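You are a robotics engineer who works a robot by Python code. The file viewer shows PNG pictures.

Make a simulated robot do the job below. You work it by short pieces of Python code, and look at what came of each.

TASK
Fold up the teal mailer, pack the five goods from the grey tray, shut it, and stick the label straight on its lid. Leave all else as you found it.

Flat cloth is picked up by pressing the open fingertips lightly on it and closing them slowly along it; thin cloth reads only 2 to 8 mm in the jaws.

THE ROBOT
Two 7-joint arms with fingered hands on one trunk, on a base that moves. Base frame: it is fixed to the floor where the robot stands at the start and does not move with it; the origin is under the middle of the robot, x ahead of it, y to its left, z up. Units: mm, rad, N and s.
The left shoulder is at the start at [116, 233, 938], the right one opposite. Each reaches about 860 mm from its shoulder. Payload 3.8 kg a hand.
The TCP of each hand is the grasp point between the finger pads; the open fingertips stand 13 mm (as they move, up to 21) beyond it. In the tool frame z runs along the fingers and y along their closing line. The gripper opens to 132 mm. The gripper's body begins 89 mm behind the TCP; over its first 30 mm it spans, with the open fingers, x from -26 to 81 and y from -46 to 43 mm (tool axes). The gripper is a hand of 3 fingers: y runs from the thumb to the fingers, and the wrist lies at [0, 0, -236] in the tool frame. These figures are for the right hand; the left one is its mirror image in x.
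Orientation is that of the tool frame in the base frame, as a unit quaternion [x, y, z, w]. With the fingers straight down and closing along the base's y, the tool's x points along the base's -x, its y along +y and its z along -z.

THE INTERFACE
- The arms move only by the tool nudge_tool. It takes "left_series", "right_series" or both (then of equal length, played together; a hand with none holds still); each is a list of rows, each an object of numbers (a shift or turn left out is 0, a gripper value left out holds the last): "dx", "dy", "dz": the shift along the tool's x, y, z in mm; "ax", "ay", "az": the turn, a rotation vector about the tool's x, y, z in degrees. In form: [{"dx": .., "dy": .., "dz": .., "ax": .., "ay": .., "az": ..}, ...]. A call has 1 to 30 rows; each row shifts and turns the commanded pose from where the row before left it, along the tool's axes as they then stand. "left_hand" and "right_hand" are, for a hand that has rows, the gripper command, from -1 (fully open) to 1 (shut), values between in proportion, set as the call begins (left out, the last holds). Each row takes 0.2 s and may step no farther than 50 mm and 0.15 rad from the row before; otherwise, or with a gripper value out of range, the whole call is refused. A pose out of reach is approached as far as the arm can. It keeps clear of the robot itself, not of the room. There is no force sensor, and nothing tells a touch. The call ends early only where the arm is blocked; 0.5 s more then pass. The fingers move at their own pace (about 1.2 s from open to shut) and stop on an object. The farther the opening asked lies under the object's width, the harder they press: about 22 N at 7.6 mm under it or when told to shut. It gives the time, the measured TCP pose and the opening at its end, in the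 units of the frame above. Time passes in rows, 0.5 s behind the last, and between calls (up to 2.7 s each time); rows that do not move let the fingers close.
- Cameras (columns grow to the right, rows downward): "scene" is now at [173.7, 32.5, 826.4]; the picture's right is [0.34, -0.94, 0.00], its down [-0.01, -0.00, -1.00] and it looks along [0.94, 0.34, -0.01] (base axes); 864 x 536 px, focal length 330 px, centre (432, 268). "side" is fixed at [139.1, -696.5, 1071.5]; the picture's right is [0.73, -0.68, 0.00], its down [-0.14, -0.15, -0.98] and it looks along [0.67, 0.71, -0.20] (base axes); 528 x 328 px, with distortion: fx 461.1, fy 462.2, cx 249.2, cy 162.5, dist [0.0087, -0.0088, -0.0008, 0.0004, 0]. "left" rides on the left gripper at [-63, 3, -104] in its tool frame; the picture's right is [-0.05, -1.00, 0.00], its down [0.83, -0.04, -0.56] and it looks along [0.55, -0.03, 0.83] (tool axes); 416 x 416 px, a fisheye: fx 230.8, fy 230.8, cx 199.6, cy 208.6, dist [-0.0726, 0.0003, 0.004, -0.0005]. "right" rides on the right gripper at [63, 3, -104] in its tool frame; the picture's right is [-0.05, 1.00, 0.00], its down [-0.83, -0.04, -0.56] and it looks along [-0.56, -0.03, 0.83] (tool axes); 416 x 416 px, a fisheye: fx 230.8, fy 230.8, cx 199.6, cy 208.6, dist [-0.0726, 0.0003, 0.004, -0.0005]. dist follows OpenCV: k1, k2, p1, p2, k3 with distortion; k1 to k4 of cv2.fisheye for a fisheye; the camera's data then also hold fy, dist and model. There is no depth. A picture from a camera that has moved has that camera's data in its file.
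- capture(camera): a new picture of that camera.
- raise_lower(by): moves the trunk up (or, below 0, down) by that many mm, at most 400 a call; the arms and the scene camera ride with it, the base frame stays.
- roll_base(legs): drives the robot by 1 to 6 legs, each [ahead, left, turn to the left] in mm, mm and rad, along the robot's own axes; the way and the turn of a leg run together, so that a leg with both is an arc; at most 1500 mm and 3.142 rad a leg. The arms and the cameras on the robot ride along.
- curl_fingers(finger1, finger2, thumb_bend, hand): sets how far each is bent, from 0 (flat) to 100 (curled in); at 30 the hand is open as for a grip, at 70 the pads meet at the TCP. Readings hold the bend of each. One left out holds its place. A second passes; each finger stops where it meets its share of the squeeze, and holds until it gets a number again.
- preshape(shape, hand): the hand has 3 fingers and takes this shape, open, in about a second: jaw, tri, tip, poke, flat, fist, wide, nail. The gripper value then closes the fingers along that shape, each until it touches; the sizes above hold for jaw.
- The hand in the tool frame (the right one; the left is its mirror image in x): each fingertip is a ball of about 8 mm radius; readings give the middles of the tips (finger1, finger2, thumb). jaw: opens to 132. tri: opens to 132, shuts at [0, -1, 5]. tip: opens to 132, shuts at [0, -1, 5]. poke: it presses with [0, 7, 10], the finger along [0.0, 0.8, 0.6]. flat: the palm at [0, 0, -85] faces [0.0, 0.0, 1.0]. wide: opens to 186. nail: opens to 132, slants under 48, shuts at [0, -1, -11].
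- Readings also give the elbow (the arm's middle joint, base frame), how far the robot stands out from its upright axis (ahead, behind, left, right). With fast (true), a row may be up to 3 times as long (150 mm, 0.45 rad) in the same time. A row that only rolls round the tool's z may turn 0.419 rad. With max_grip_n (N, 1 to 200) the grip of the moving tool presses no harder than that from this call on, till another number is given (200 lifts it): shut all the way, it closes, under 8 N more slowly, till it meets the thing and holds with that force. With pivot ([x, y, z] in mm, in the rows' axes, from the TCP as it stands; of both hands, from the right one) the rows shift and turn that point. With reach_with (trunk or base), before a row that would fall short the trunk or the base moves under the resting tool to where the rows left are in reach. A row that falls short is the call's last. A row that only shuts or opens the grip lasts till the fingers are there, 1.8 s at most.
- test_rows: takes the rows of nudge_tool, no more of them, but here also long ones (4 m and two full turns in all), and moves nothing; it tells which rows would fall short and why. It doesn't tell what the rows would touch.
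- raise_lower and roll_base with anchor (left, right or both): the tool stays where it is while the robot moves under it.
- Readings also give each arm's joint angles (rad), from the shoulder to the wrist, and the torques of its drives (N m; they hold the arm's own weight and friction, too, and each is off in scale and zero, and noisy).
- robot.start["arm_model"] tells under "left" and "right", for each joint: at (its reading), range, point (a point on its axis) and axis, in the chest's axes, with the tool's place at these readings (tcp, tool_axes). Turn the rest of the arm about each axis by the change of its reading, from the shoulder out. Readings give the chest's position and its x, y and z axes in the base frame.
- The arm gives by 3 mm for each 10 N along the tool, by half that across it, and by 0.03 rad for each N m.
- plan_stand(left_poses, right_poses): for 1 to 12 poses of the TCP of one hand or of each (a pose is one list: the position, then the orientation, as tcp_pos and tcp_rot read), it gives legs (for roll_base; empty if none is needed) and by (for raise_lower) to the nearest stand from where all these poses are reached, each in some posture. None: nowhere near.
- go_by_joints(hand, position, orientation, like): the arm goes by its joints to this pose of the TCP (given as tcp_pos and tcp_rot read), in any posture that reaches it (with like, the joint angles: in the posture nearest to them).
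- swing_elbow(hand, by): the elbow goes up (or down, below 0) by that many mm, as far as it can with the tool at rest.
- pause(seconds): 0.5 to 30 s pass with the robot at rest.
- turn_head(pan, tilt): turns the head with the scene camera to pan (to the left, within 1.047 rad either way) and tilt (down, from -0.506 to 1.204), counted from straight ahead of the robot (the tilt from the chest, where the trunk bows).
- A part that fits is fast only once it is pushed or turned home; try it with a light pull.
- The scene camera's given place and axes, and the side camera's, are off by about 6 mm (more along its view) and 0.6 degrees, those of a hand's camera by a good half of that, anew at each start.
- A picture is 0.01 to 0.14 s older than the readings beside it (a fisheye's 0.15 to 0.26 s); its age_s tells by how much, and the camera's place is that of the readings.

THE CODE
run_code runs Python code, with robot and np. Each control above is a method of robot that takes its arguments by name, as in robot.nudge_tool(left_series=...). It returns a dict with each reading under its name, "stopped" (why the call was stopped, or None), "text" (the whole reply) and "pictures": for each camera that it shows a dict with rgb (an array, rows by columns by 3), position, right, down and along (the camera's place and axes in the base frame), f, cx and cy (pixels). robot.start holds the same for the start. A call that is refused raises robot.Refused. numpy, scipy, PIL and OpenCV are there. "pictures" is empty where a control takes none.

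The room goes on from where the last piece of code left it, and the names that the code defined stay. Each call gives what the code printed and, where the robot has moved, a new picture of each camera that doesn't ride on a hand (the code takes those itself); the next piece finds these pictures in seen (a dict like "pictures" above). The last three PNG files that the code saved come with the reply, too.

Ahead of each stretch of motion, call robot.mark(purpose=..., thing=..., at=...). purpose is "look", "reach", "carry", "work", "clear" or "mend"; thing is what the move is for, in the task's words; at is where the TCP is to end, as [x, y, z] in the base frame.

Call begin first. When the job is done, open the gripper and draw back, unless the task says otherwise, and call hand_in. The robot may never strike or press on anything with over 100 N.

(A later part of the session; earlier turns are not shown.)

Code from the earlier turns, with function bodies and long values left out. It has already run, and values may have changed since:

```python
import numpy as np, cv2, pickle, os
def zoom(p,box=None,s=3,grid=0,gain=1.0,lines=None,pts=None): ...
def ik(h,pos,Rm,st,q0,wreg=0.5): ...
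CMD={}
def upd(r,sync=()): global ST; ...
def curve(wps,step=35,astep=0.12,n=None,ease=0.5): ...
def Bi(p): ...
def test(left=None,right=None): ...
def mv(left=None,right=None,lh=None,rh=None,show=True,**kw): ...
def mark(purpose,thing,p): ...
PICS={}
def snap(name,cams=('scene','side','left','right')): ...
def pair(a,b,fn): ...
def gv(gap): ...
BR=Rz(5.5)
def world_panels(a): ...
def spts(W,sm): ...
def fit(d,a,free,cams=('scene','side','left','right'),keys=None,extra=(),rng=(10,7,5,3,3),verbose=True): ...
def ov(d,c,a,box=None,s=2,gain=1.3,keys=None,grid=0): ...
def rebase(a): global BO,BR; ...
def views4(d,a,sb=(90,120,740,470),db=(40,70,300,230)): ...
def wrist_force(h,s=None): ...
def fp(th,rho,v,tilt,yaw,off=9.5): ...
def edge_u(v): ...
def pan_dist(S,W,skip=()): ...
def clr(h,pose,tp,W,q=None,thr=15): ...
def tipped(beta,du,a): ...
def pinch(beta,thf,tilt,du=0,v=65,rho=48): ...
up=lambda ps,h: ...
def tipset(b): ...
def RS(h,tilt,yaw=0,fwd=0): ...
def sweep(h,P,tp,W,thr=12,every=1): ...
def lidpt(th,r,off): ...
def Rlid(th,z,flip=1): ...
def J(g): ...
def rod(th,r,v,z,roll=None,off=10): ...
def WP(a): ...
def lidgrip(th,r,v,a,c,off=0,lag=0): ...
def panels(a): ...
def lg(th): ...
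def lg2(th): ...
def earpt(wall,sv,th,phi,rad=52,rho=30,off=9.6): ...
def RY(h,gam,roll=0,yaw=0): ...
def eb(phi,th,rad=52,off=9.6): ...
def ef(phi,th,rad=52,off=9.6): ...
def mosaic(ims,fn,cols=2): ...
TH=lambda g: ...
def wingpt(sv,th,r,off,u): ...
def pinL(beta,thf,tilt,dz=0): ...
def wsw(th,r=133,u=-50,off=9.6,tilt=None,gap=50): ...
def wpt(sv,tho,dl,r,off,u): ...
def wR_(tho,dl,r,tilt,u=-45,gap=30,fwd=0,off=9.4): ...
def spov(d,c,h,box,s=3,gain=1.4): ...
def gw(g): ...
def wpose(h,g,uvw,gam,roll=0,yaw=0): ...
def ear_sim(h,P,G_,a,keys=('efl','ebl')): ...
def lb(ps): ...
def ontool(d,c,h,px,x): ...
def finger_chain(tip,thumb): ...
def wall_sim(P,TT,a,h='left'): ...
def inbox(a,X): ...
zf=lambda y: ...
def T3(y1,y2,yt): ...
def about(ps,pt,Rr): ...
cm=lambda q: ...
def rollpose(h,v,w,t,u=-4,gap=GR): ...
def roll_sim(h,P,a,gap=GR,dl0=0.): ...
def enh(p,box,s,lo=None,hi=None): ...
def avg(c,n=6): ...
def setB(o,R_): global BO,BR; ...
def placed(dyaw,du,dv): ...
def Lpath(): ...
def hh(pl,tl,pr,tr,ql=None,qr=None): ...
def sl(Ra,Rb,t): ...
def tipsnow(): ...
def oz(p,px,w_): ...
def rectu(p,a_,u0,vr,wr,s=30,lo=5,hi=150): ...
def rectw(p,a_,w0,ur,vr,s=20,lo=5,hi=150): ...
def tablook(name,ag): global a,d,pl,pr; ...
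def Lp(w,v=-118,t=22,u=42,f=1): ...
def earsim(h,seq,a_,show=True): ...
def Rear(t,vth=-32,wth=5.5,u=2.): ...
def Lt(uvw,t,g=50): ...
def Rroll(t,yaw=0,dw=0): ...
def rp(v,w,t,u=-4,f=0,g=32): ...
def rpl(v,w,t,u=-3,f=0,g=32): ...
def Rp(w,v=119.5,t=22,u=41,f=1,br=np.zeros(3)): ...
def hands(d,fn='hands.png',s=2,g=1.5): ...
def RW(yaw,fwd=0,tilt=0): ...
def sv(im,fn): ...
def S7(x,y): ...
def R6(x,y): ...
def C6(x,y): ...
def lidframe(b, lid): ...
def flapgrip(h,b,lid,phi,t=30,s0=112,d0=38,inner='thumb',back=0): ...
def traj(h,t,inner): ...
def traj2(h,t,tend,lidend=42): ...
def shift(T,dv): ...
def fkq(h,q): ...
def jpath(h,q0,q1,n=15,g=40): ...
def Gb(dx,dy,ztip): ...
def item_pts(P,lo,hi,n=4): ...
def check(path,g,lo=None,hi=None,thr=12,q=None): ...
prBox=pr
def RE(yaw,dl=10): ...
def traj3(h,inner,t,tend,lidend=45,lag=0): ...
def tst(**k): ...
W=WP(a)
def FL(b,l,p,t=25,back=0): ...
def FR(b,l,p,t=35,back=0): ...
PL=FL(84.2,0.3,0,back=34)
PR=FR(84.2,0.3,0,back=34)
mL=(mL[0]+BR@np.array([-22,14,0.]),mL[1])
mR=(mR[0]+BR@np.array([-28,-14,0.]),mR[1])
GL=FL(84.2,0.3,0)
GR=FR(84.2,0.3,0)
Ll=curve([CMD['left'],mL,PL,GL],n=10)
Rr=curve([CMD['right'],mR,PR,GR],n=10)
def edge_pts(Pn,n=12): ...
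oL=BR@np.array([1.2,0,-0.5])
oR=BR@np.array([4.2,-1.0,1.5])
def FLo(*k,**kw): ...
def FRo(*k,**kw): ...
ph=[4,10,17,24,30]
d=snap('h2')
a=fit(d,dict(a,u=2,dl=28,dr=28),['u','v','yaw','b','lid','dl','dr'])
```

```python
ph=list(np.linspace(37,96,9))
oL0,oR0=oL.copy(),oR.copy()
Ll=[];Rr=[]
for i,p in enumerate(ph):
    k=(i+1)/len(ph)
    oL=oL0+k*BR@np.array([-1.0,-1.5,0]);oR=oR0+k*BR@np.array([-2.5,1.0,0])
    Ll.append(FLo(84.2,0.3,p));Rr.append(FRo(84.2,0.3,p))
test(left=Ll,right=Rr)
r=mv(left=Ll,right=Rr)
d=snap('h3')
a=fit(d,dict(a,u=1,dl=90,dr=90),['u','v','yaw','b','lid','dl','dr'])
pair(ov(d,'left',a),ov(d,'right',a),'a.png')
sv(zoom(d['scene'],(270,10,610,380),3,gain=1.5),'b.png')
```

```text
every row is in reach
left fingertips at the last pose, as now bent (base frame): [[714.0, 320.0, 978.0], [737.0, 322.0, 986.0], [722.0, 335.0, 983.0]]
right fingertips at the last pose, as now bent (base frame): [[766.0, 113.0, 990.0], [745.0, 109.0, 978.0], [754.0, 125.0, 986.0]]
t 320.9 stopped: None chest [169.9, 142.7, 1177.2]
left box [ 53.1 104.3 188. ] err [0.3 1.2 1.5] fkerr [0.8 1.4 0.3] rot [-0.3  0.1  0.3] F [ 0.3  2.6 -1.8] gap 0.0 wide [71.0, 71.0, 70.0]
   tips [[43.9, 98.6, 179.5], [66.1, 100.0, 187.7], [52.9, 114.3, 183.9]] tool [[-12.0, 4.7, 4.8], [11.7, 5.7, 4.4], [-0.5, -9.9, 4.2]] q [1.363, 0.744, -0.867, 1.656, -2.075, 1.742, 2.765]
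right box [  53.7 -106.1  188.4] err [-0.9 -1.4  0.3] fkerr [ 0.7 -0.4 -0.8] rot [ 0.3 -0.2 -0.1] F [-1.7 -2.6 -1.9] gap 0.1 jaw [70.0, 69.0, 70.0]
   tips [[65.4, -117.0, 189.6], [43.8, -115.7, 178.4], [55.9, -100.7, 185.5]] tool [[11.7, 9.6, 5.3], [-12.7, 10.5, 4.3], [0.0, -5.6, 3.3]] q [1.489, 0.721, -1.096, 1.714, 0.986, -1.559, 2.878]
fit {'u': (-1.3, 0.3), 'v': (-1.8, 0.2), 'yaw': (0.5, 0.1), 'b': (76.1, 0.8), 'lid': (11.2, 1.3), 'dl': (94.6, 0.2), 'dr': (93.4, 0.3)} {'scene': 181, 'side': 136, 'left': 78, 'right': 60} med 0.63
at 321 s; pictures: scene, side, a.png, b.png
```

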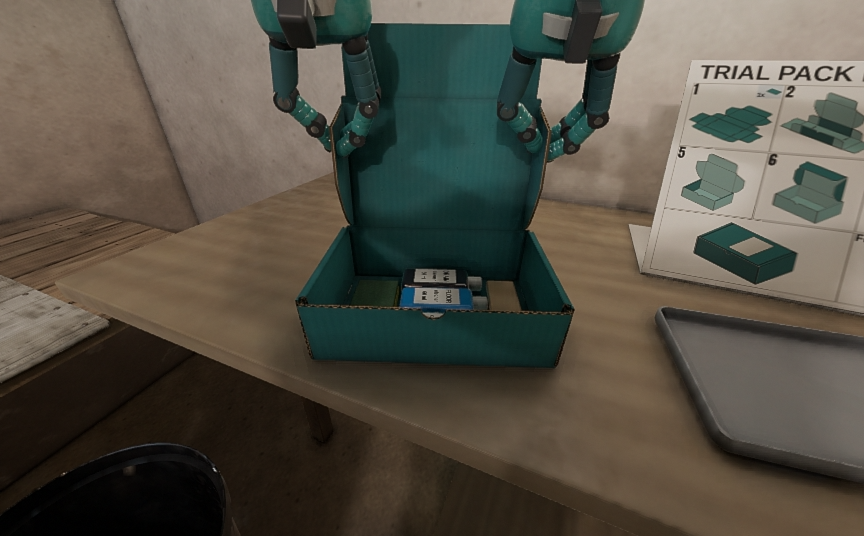

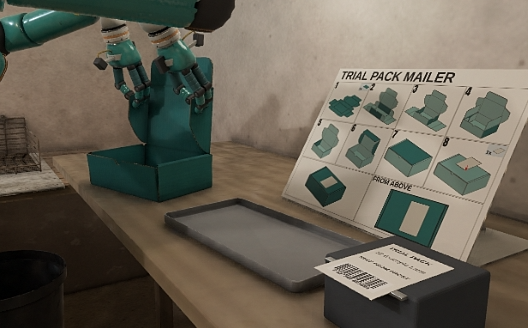

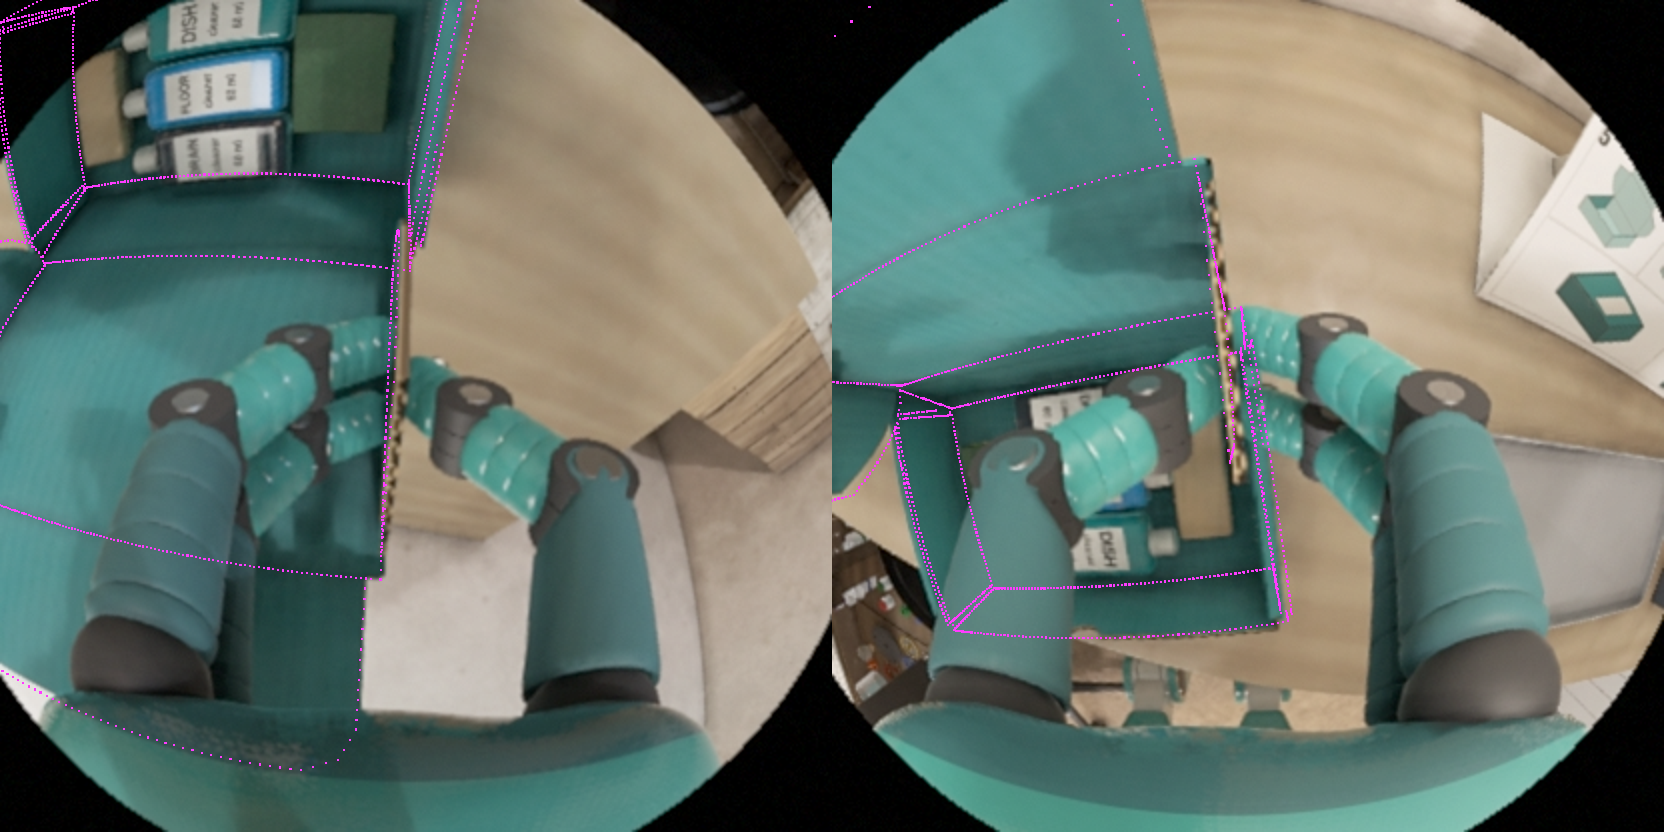

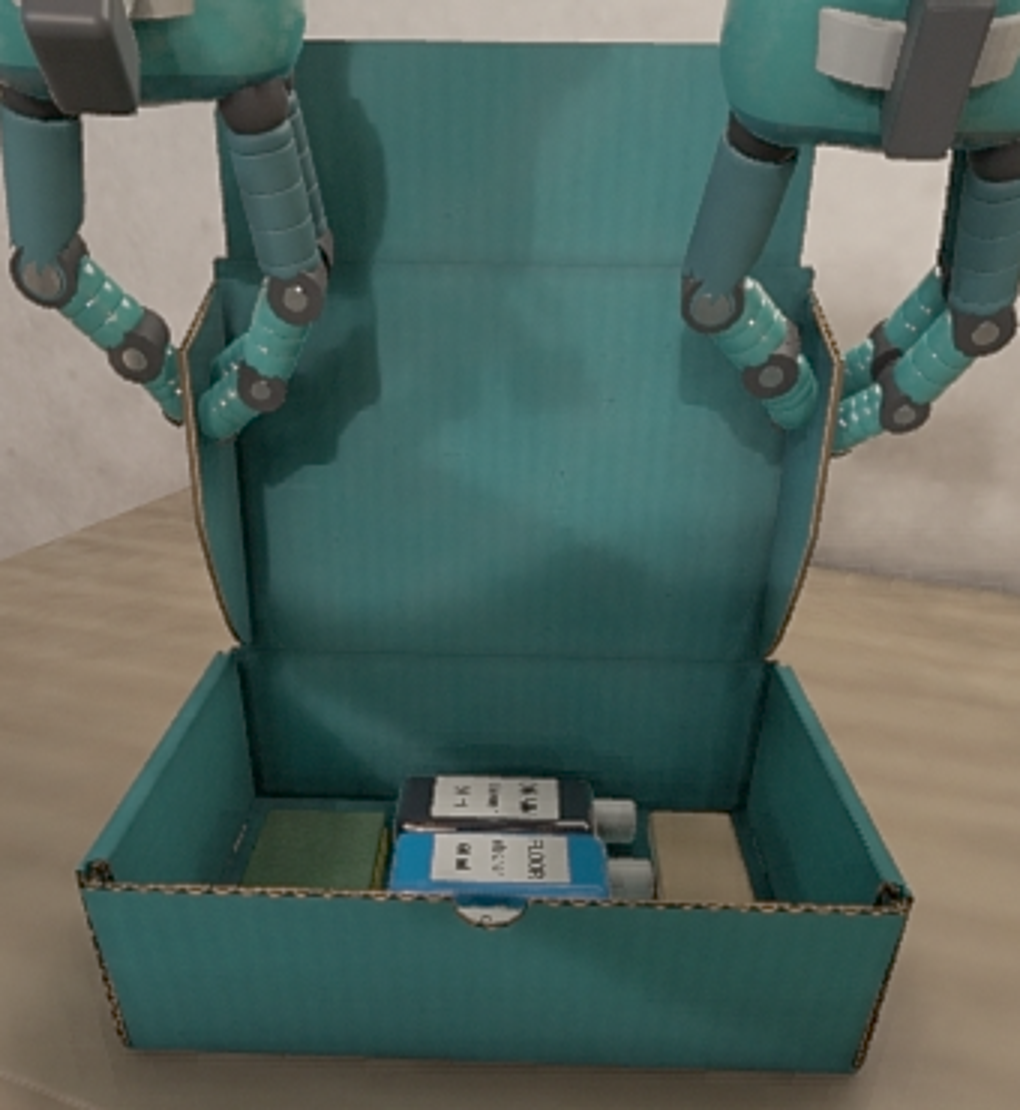

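```python
steps=[(86,1.5),(88.5,4),(90,8)]+[(90,l) for l in (13,18,23,28,33,38,42,45)]
Ll=[];Rr=[]
for b_,l_ in steps:
    k=(b_+l_-84.5)/(135-84.5)
    p=96-2*k
    PLp=FLo(b_,l_,p,t=25-26*k);PLo=FLo(b_,l_,p-5*k,t=25-26*k)
    Ll.append((PLp[0],PLo[1]));Rr.append(FRo(b_,l_,p,t=35-2*k))
test(left=Ll,right=Rr)
ql=np.array(ST['left_joint angles']);qr=np.array(ST['right_joint angles'])
for (b_,l_),A_,B_ in zip(steps,Ll,Rr):
    ql,e=ik('left',*A_,ST,ql,0.5);qr,e2=ik('right',*B_,ST,qr,0.5)
    W_=WP(dict(a,u=0,v=0,yaw=0,b=b_,lid=l_,dl=93,dr=93));W_.pop('dl');W_.pop('dr')
    print(l_,Bi(A_[0]).round(0),clr('left',A_,J(3),W_,ql,14),ql,round(e,1),'|',clr('right',B_,J(3),W_,qr,14),qr,round(e2,1))
```

```text
every row is in reach
left fingertips at the last pose, as now bent (base frame): [[636.0, 310.0, 912.0], [653.0, 311.0, 929.0], [642.0, 325.0, 921.0]]
right fingertips at the last pose, as now bent (base frame): [[678.0, 99.0, 935.0], [672.0, 98.0, 911.0], [672.0, 113.0, 924.0]]
1.5 [ 45. 103. 185.] {} [ 1.34  0.76 -0.87  1.72 -2.1   1.74  2.79] 0.0 | {} [ 1.47  0.74 -1.11  1.79  0.93 -1.56  2.93] 0.0
4 [ 32. 103. 182.] {} [ 1.31  0.78 -0.87  1.82 -2.13  1.73  2.84] 0.0 | {} [ 1.42  0.75 -1.11  1.91  0.82 -1.59  3.  ] 0.0
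8 [ 20. 104. 177.] {} [ 1.28  0.81 -0.88  1.91 -2.18  1.72  2.88] 0.0 | {} [ 1.3   0.73 -1.03  2.01  0.63 -1.66  3.  ] 0.0
13 [ 12. 104. 172.] {} [ 1.25  0.82 -0.89  1.98 -2.23  1.71  2.91] 0.0 | {} [ 1.21  0.71 -1.01  2.08  0.47 -1.69  3.  ] 0.0
18 [  3. 104. 166.] {} [ 1.23  0.84 -0.91  2.05 -2.28  1.7   2.94] 0.0 | {} [ 1.14  0.69 -1.02  2.14  0.32 -1.71  3.  ] 0.0
23 [ -4. 104. 159.] {} [ 1.2   0.85 -0.93  2.1  -2.35  1.7   2.97] 0.0 | {} [ 1.06  0.68 -1.04  2.18  0.15 -1.7   3.  ] 0.0
28 [-11. 104. 152.] {} [ 1.17  0.85 -0.96  2.15 -2.42  1.69  2.99] 0.0 | {} [ 0.99  0.67 -1.07  2.21 -0.01 -1.69  3.  ] 0.0
33 [-17. 104. 144.] {'tuck': (np.float64(12.7), 'body12')} [ 1.13  0.85 -0.97  2.2  -2.5   1.7   3.  ] 0.0 | {} [ 0.92  0.65 -1.1   2.22 -0.18 -1.66  3.  ] 0.0
38 [-23. 105. 136.] {'tuck': (np.float64(8.5), 'body12')} [ 1.09  0.84 -0.98  2.23 -2.59  1.7   3.  ] 0.0 | {} [ 0.84  0.64 -1.13  2.21 -0.36 -1.61  3.  ] 0.0
42 [-27. 105. 129.] {'tuck': (np.float64(5.5), 'body12')} [ 1.05  0.83 -1.    2.25 -2.67  1.7   3.  ] 0.0 | {} [ 0.77  0.62 -1.13  2.19 -0.49 -1.55  3.  ] 0.0
45 [-30. 105. 123.] {'tuck': (np.float64(3.5), 'body12')} [ 1.03  0.83 -1.01  2.27 -2.72  1.7   3.  ] 0.0 | {} [ 0.71  0.6  -1.13  2.16 -0.6  -1.5   3.  ] 0.0
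at 321 s; pictures: scene, side
```

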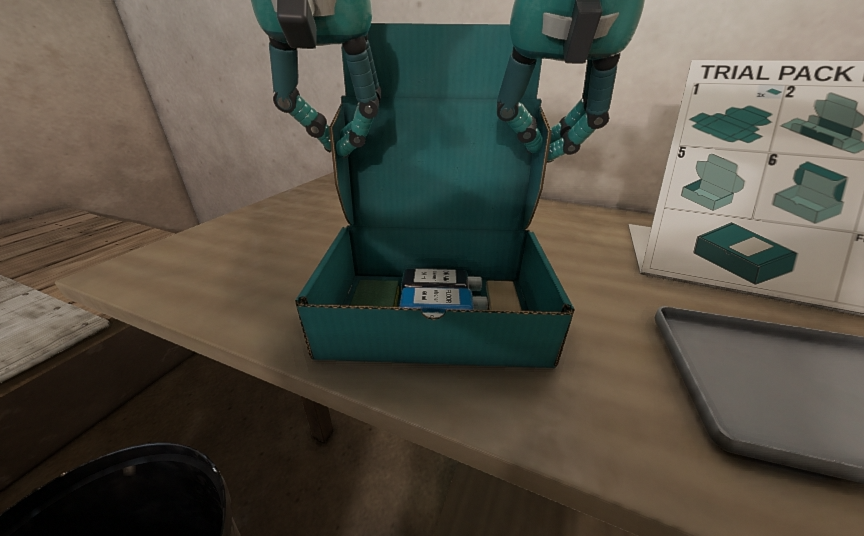

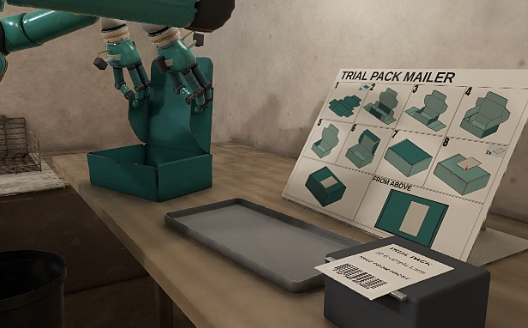

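```python
Ll=[];Rr=[]
for b_,l_ in steps:
    k=(b_+l_-84.5)/(135-84.5)
    p=96-2*k
    PLp=FLo(b_,l_,p,t=25-22*k);PLo=FLo(b_,l_,p-6*k,t=25-22*k)
    Ll.append((PLp[0],PLo[1]));Rr.append(FRo(b_,l_,p,t=35-2*k))
test(left=Ll,right=Rr)
mark('work','lid of the mailer: bring it down with the dust flaps held in',Rr[-1][0])
r=mv(left=[CMD['left']],lh=1,max_grip_n=13,show=False)
r=mv(left=Ll[:5],right=Rr[:5])
d=snap('h4')
a=fit(d,dict(a,u=-1,b=90,lid=18,dl=93,dr=93),['u','v','yaw','lid','dl','dr'])
pair(ov(d,'left',a),ov(d,'right',a),'a.png')
sv(zoom(d['scene'],(270,10,610,380),3,gain=1.5),'b.png')
```

```text
every row is in reach
left fingertips at the last pose, as now bent (base frame): [[637.0, 311.0, 911.0], [652.0, 311.0, 930.0], [642.0, 325.0, 921.0]]
right fingertips at the last pose, as now bent (base frame): [[678.0, 99.0, 935.0], [672.0, 98.0, 911.0], [672.0, 113.0, 924.0]]
t 323.0 stopped: None chest [166.2, 141.6, 1178.7]
left box [  3.6 103.2 168.9] err [ 0.2 -0.7  3.2] fkerr [-1.9 -0.6  3.6] rot [-0.3 -0.3  0.7] F [-0.   2.8  4.4] gap 0.5 wide [70.0, 71.0, 70.0]
   tips [[-2.9, 96.6, 157.9], [15.2, 97.8, 172.6], [4.9, 113.1, 164.9]] tool [[-11.7, 6.0, 5.6], [11.5, 6.0, 3.2], [-0.5, -9.9, 4.2]] q [1.22, 0.841, -0.922, 2.068, -2.323, 1.695, 2.964]
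right box [   3.9 -105.5  168.9] err [-0.9 -0.1  1.8] fkerr [-2.1 -0.3  3. ] rot [ 0.3 -0.1  0.1] F [-2.7 -2.7  2.6] gap 0.7 jaw [70.0, 70.0, 70.0]
   tips [[14.5, -116.2, 174.5], [-1.3, -115.2, 155.9], [7.0, -100.1, 167.1]] tool [[11.7, 9.6, 5.3], [-12.7, 10.5, 4.3], [0.0, -5.6, 3.3]] q [1.14, 0.696, -1.023, 2.14, 0.319, -1.695, 3.009]
fit {'u': (-4.1, 0.2), 'v': (-2.0, 0.2), 'yaw': (-0.2, 0.1), 'lid': (17.7, 0.2), 'dl': (95.4, 0.3), 'dr': (97.1, 0.3)} {'scene': 151, 'side': 120, 'left': 65, 'right': 76} med 0.71
at 323 s; pictures: scene, side, a.png, b.png
```

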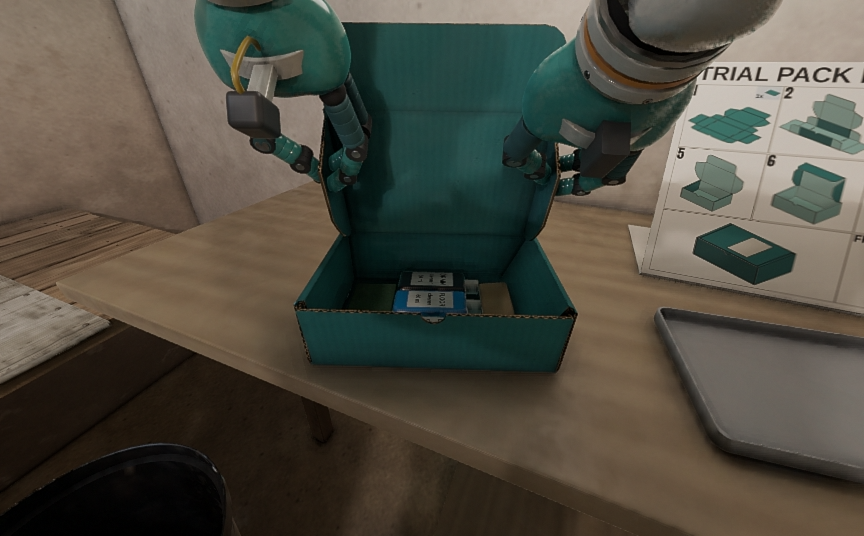

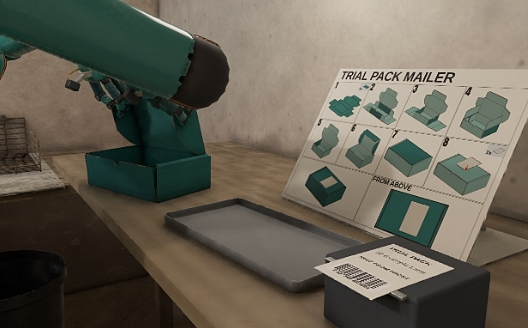

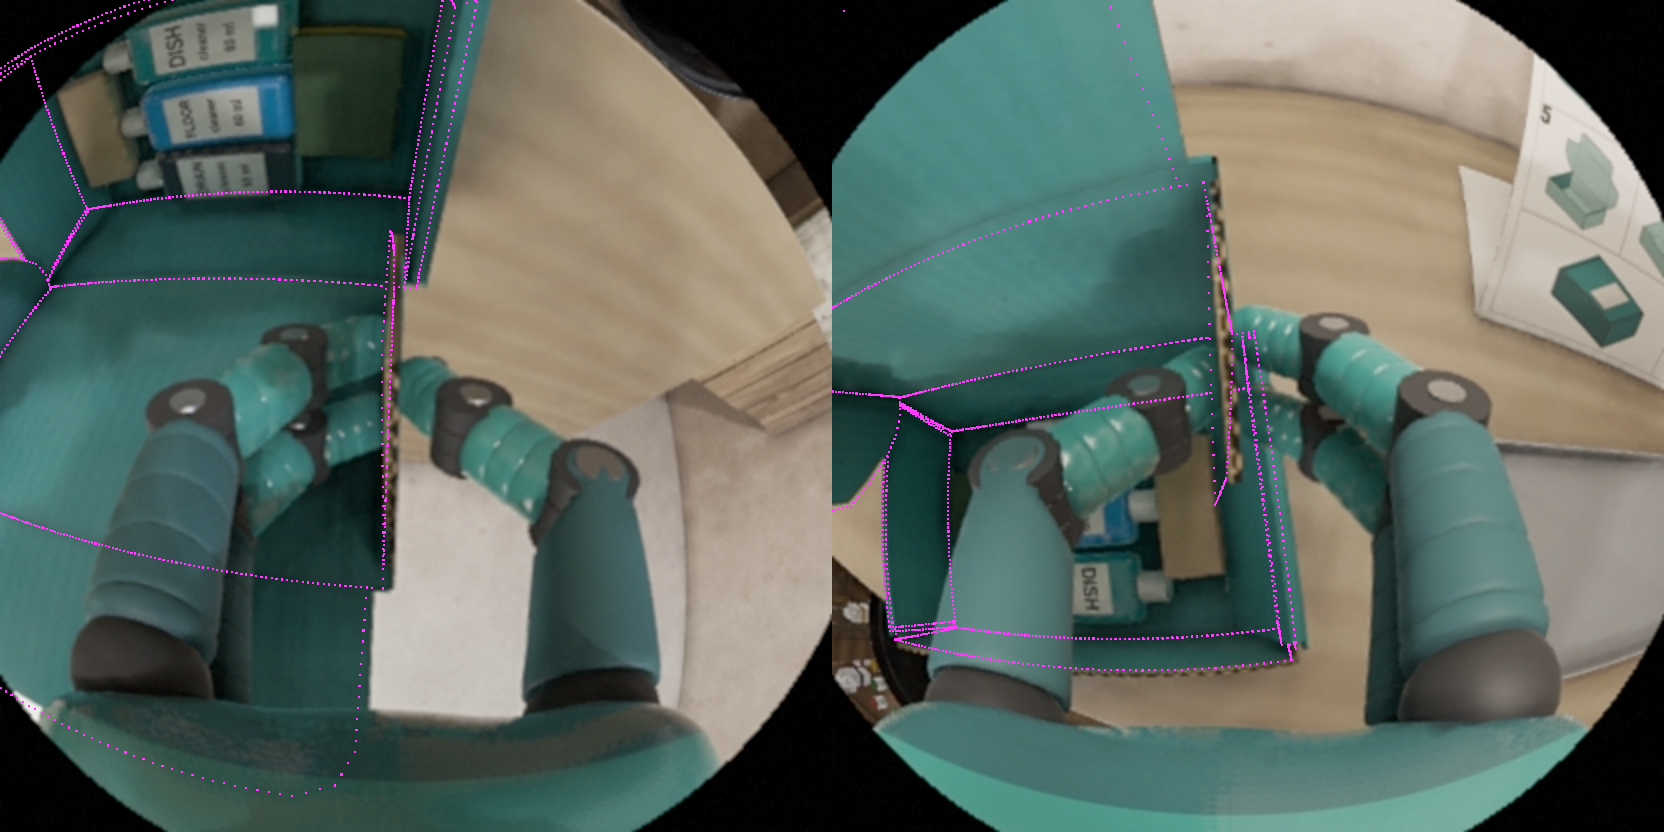

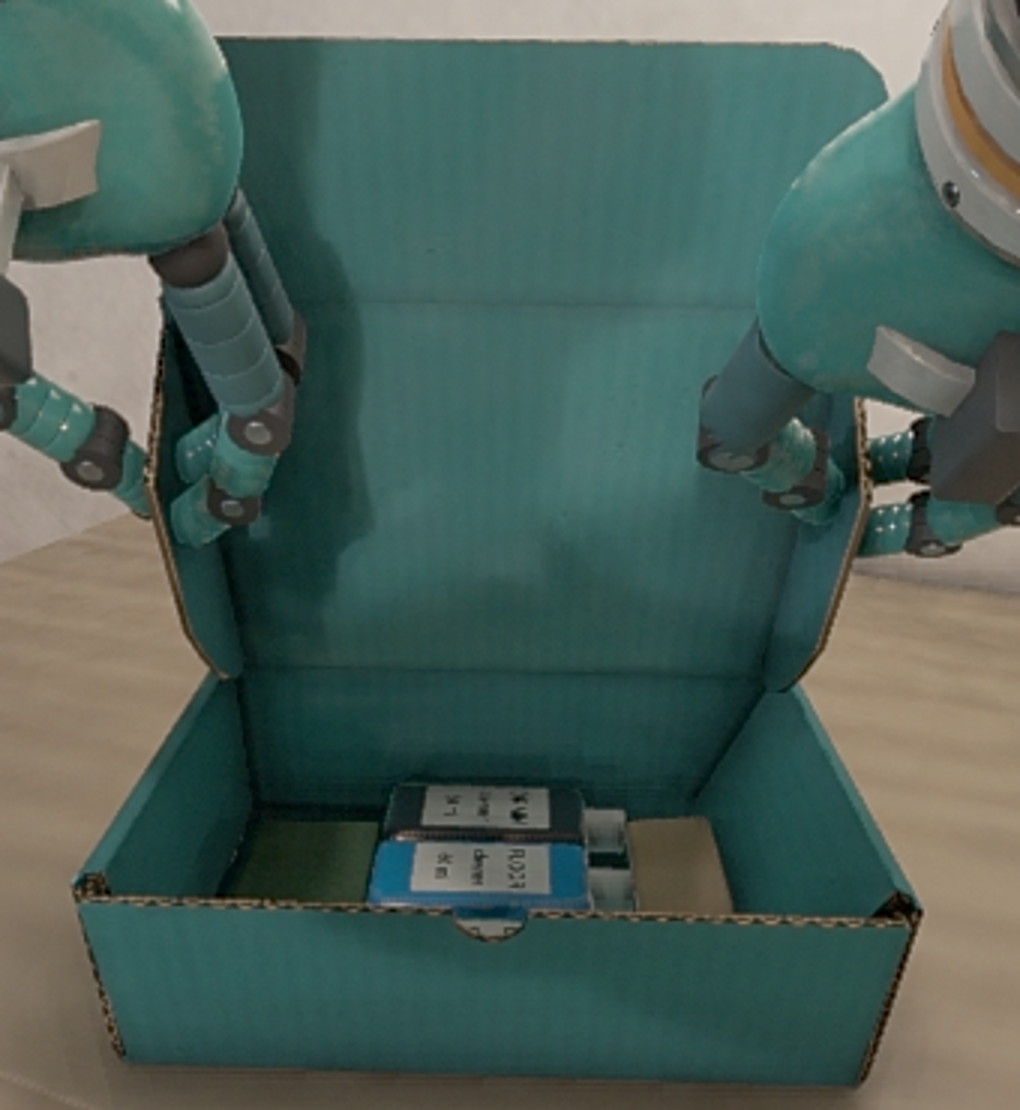

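```python
ps=avg('scene',10);pl=avg('left',8);pr=avg('right',8)
pair(enh(PICS['h3']['scene'],(450,210,590,380),6,0,110),enh(ps,(450,210,590,380),6,0,110),'a.png')
pair(enh(PICS['h3']['left'],(0,0,230,160),4,0,130),enh(pl,(0,0,230,160),4,0,130),'b.png')
pair(enh(PICS['h3']['right'],(110,150,260,350),5,0,130),enh(pr,(110,150,260,350),5,0,130),'c.png')
```

```text
at 323 s; pictures: a.png, b.png, c.png
```

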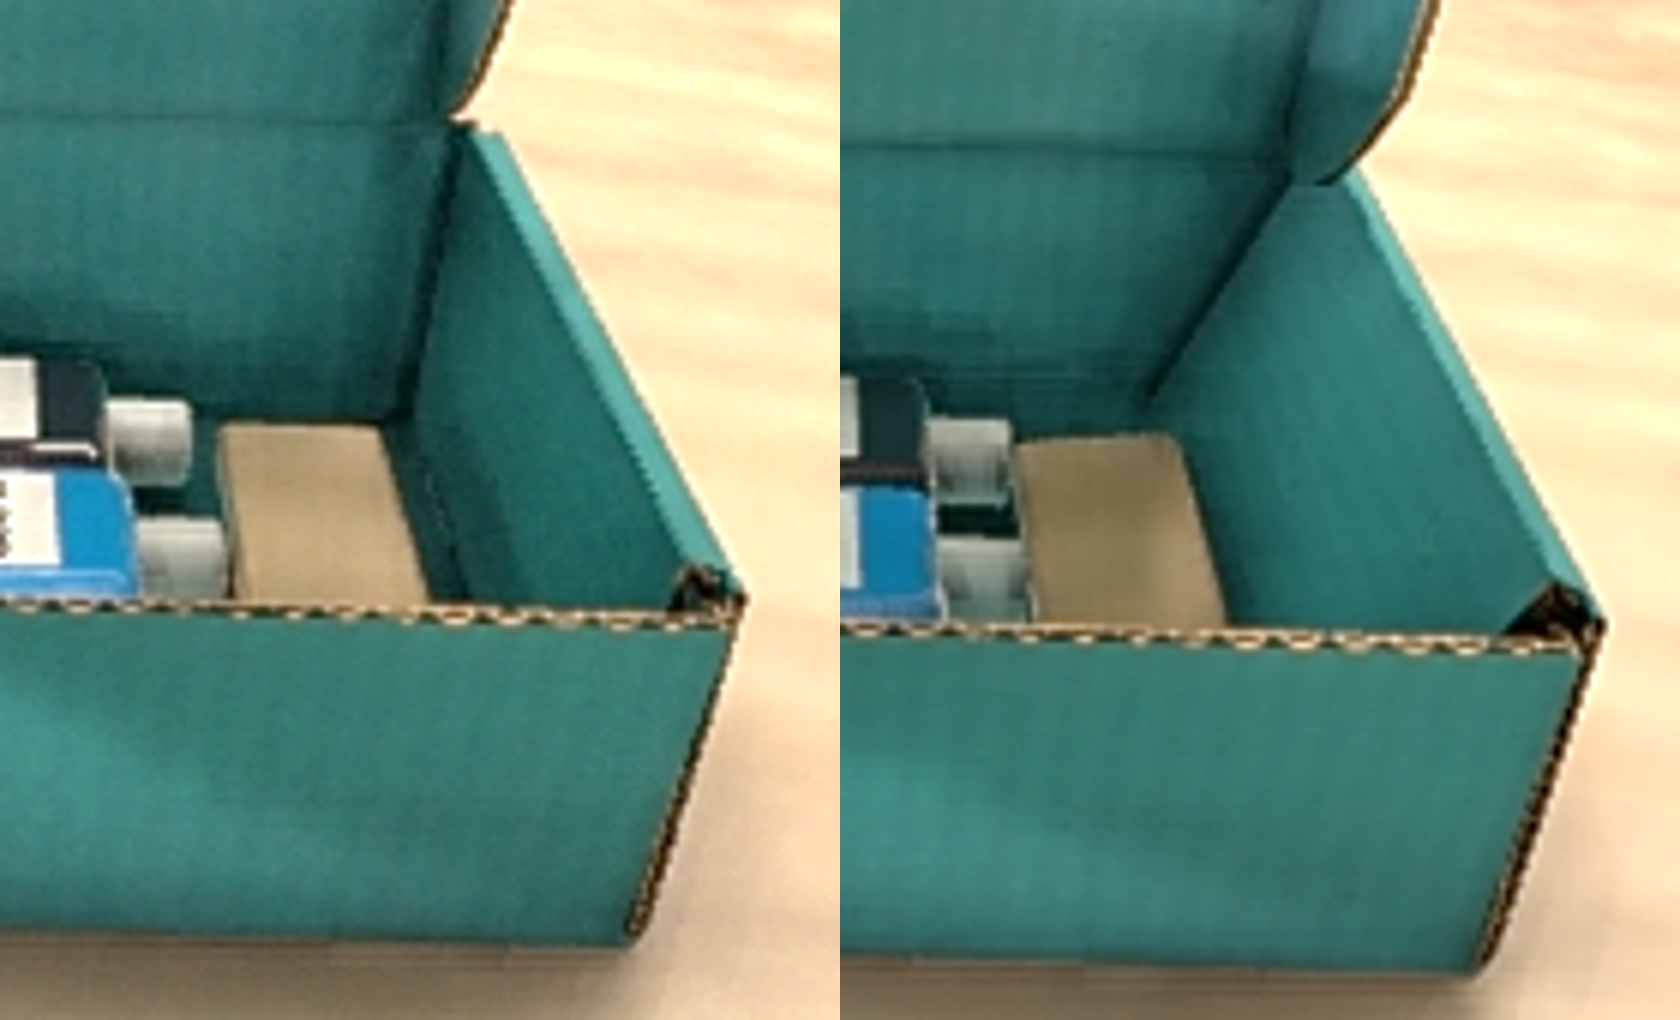

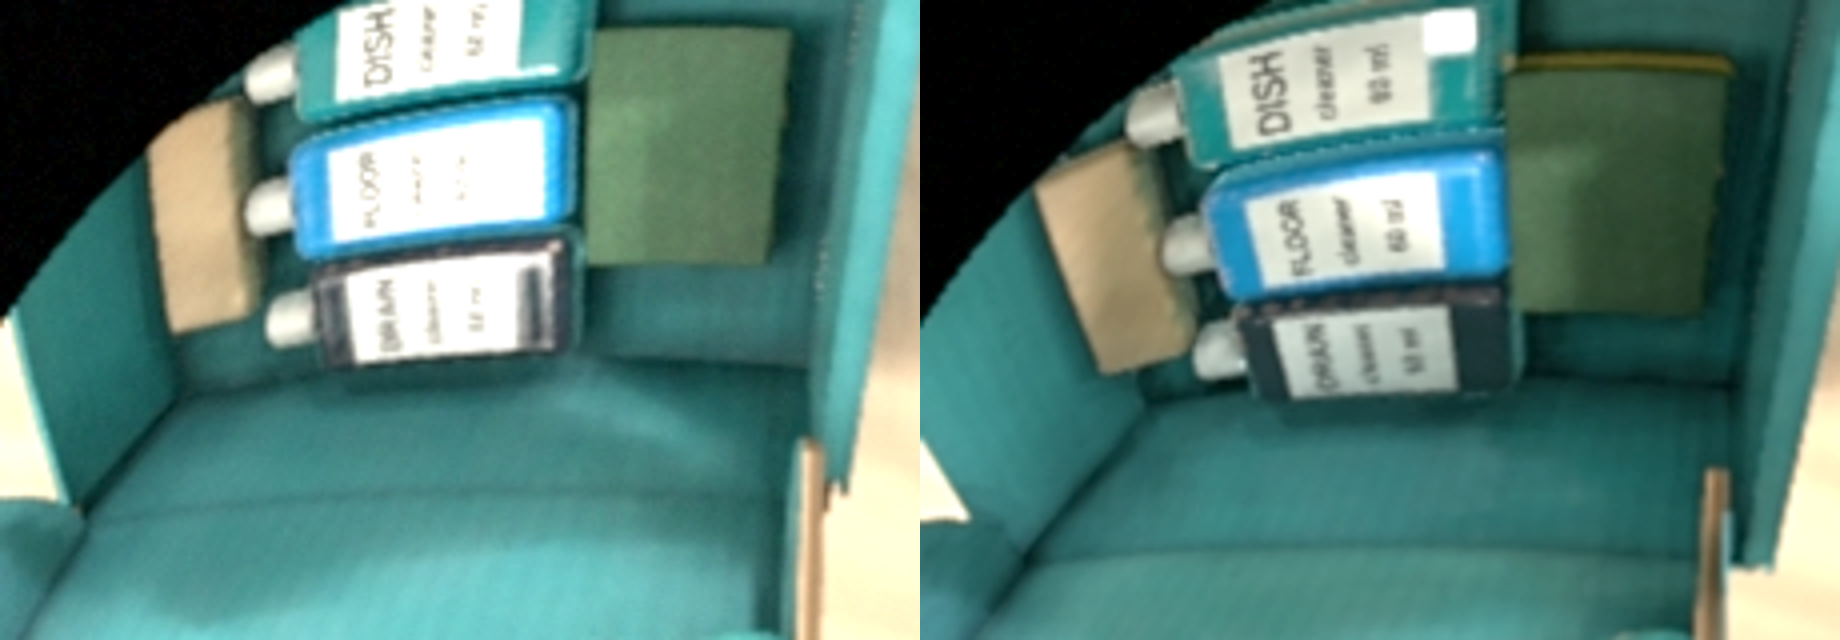

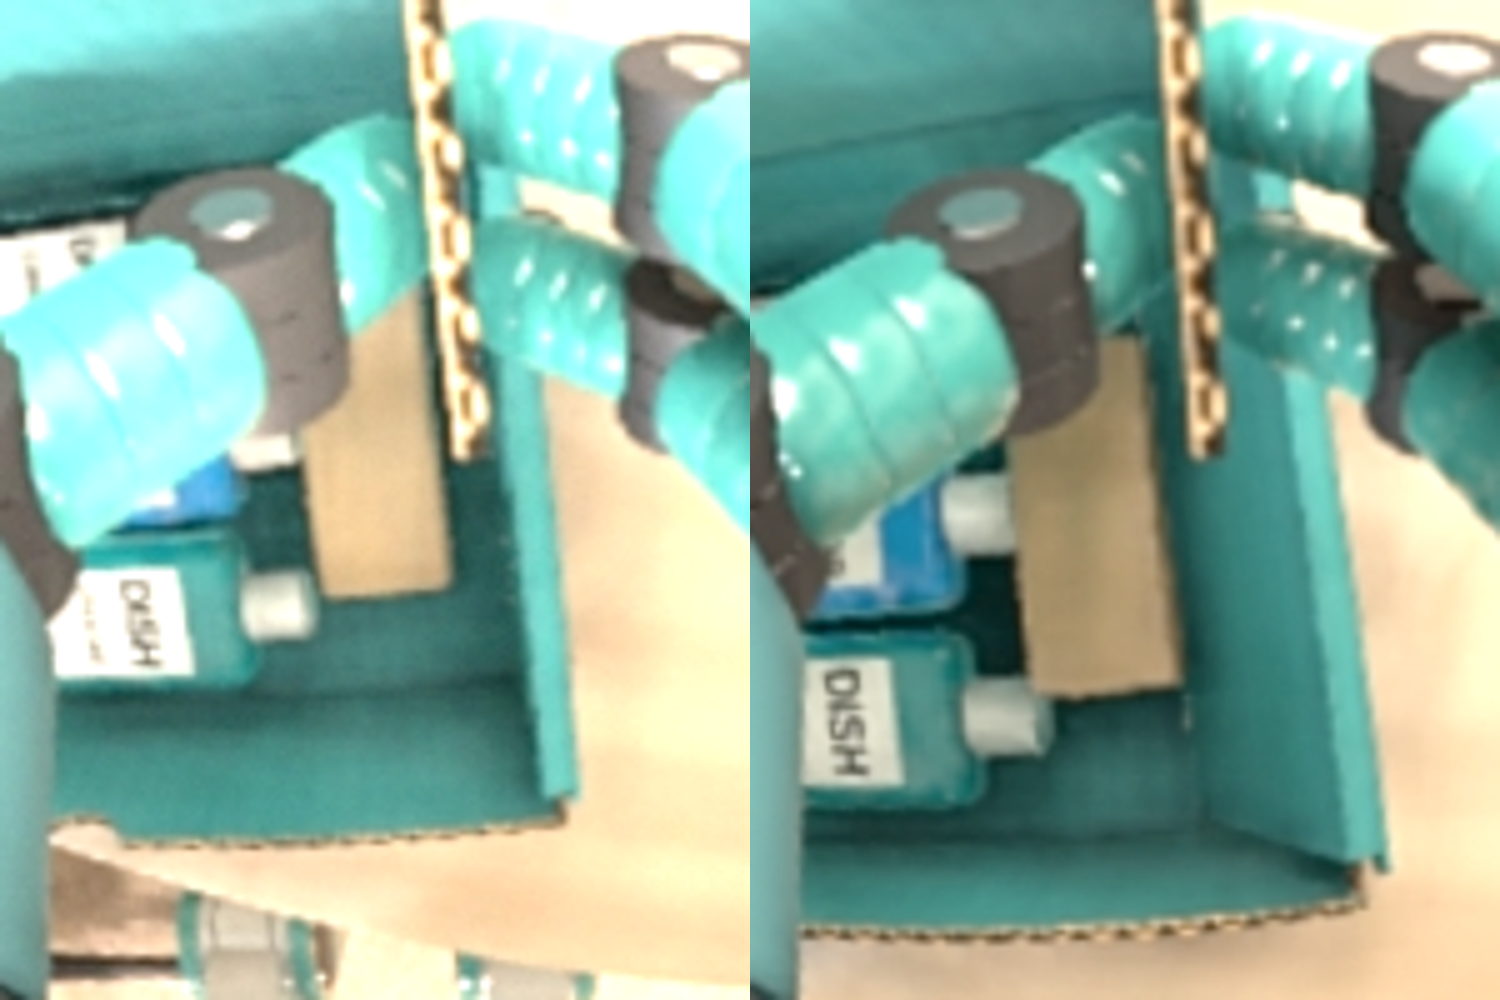

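```python
ks=['c10','g1','g4','g7','g10','g13']
mosaic([enh(PICS[k]['scene'],(612,355,648,391),9,0,130) for k in ks]+[enh(PICS[k]['scene'],(278,345,314,381),9,0,130) for k in ks],'a.png',6)
mosaic([enh(PICS[k]['scene'],(535,300,595,372),5,10,70) for k in ks]+[enh(PICS[k]['scene'],(325,300,385,372),5,10,70) for k in ks],'b.png',6)
sv(enh(prBox,(105,265,305,360),8,5,110),'c.png')
```

```text
at 323 s; pictures: a.png, b.png, c.png
```

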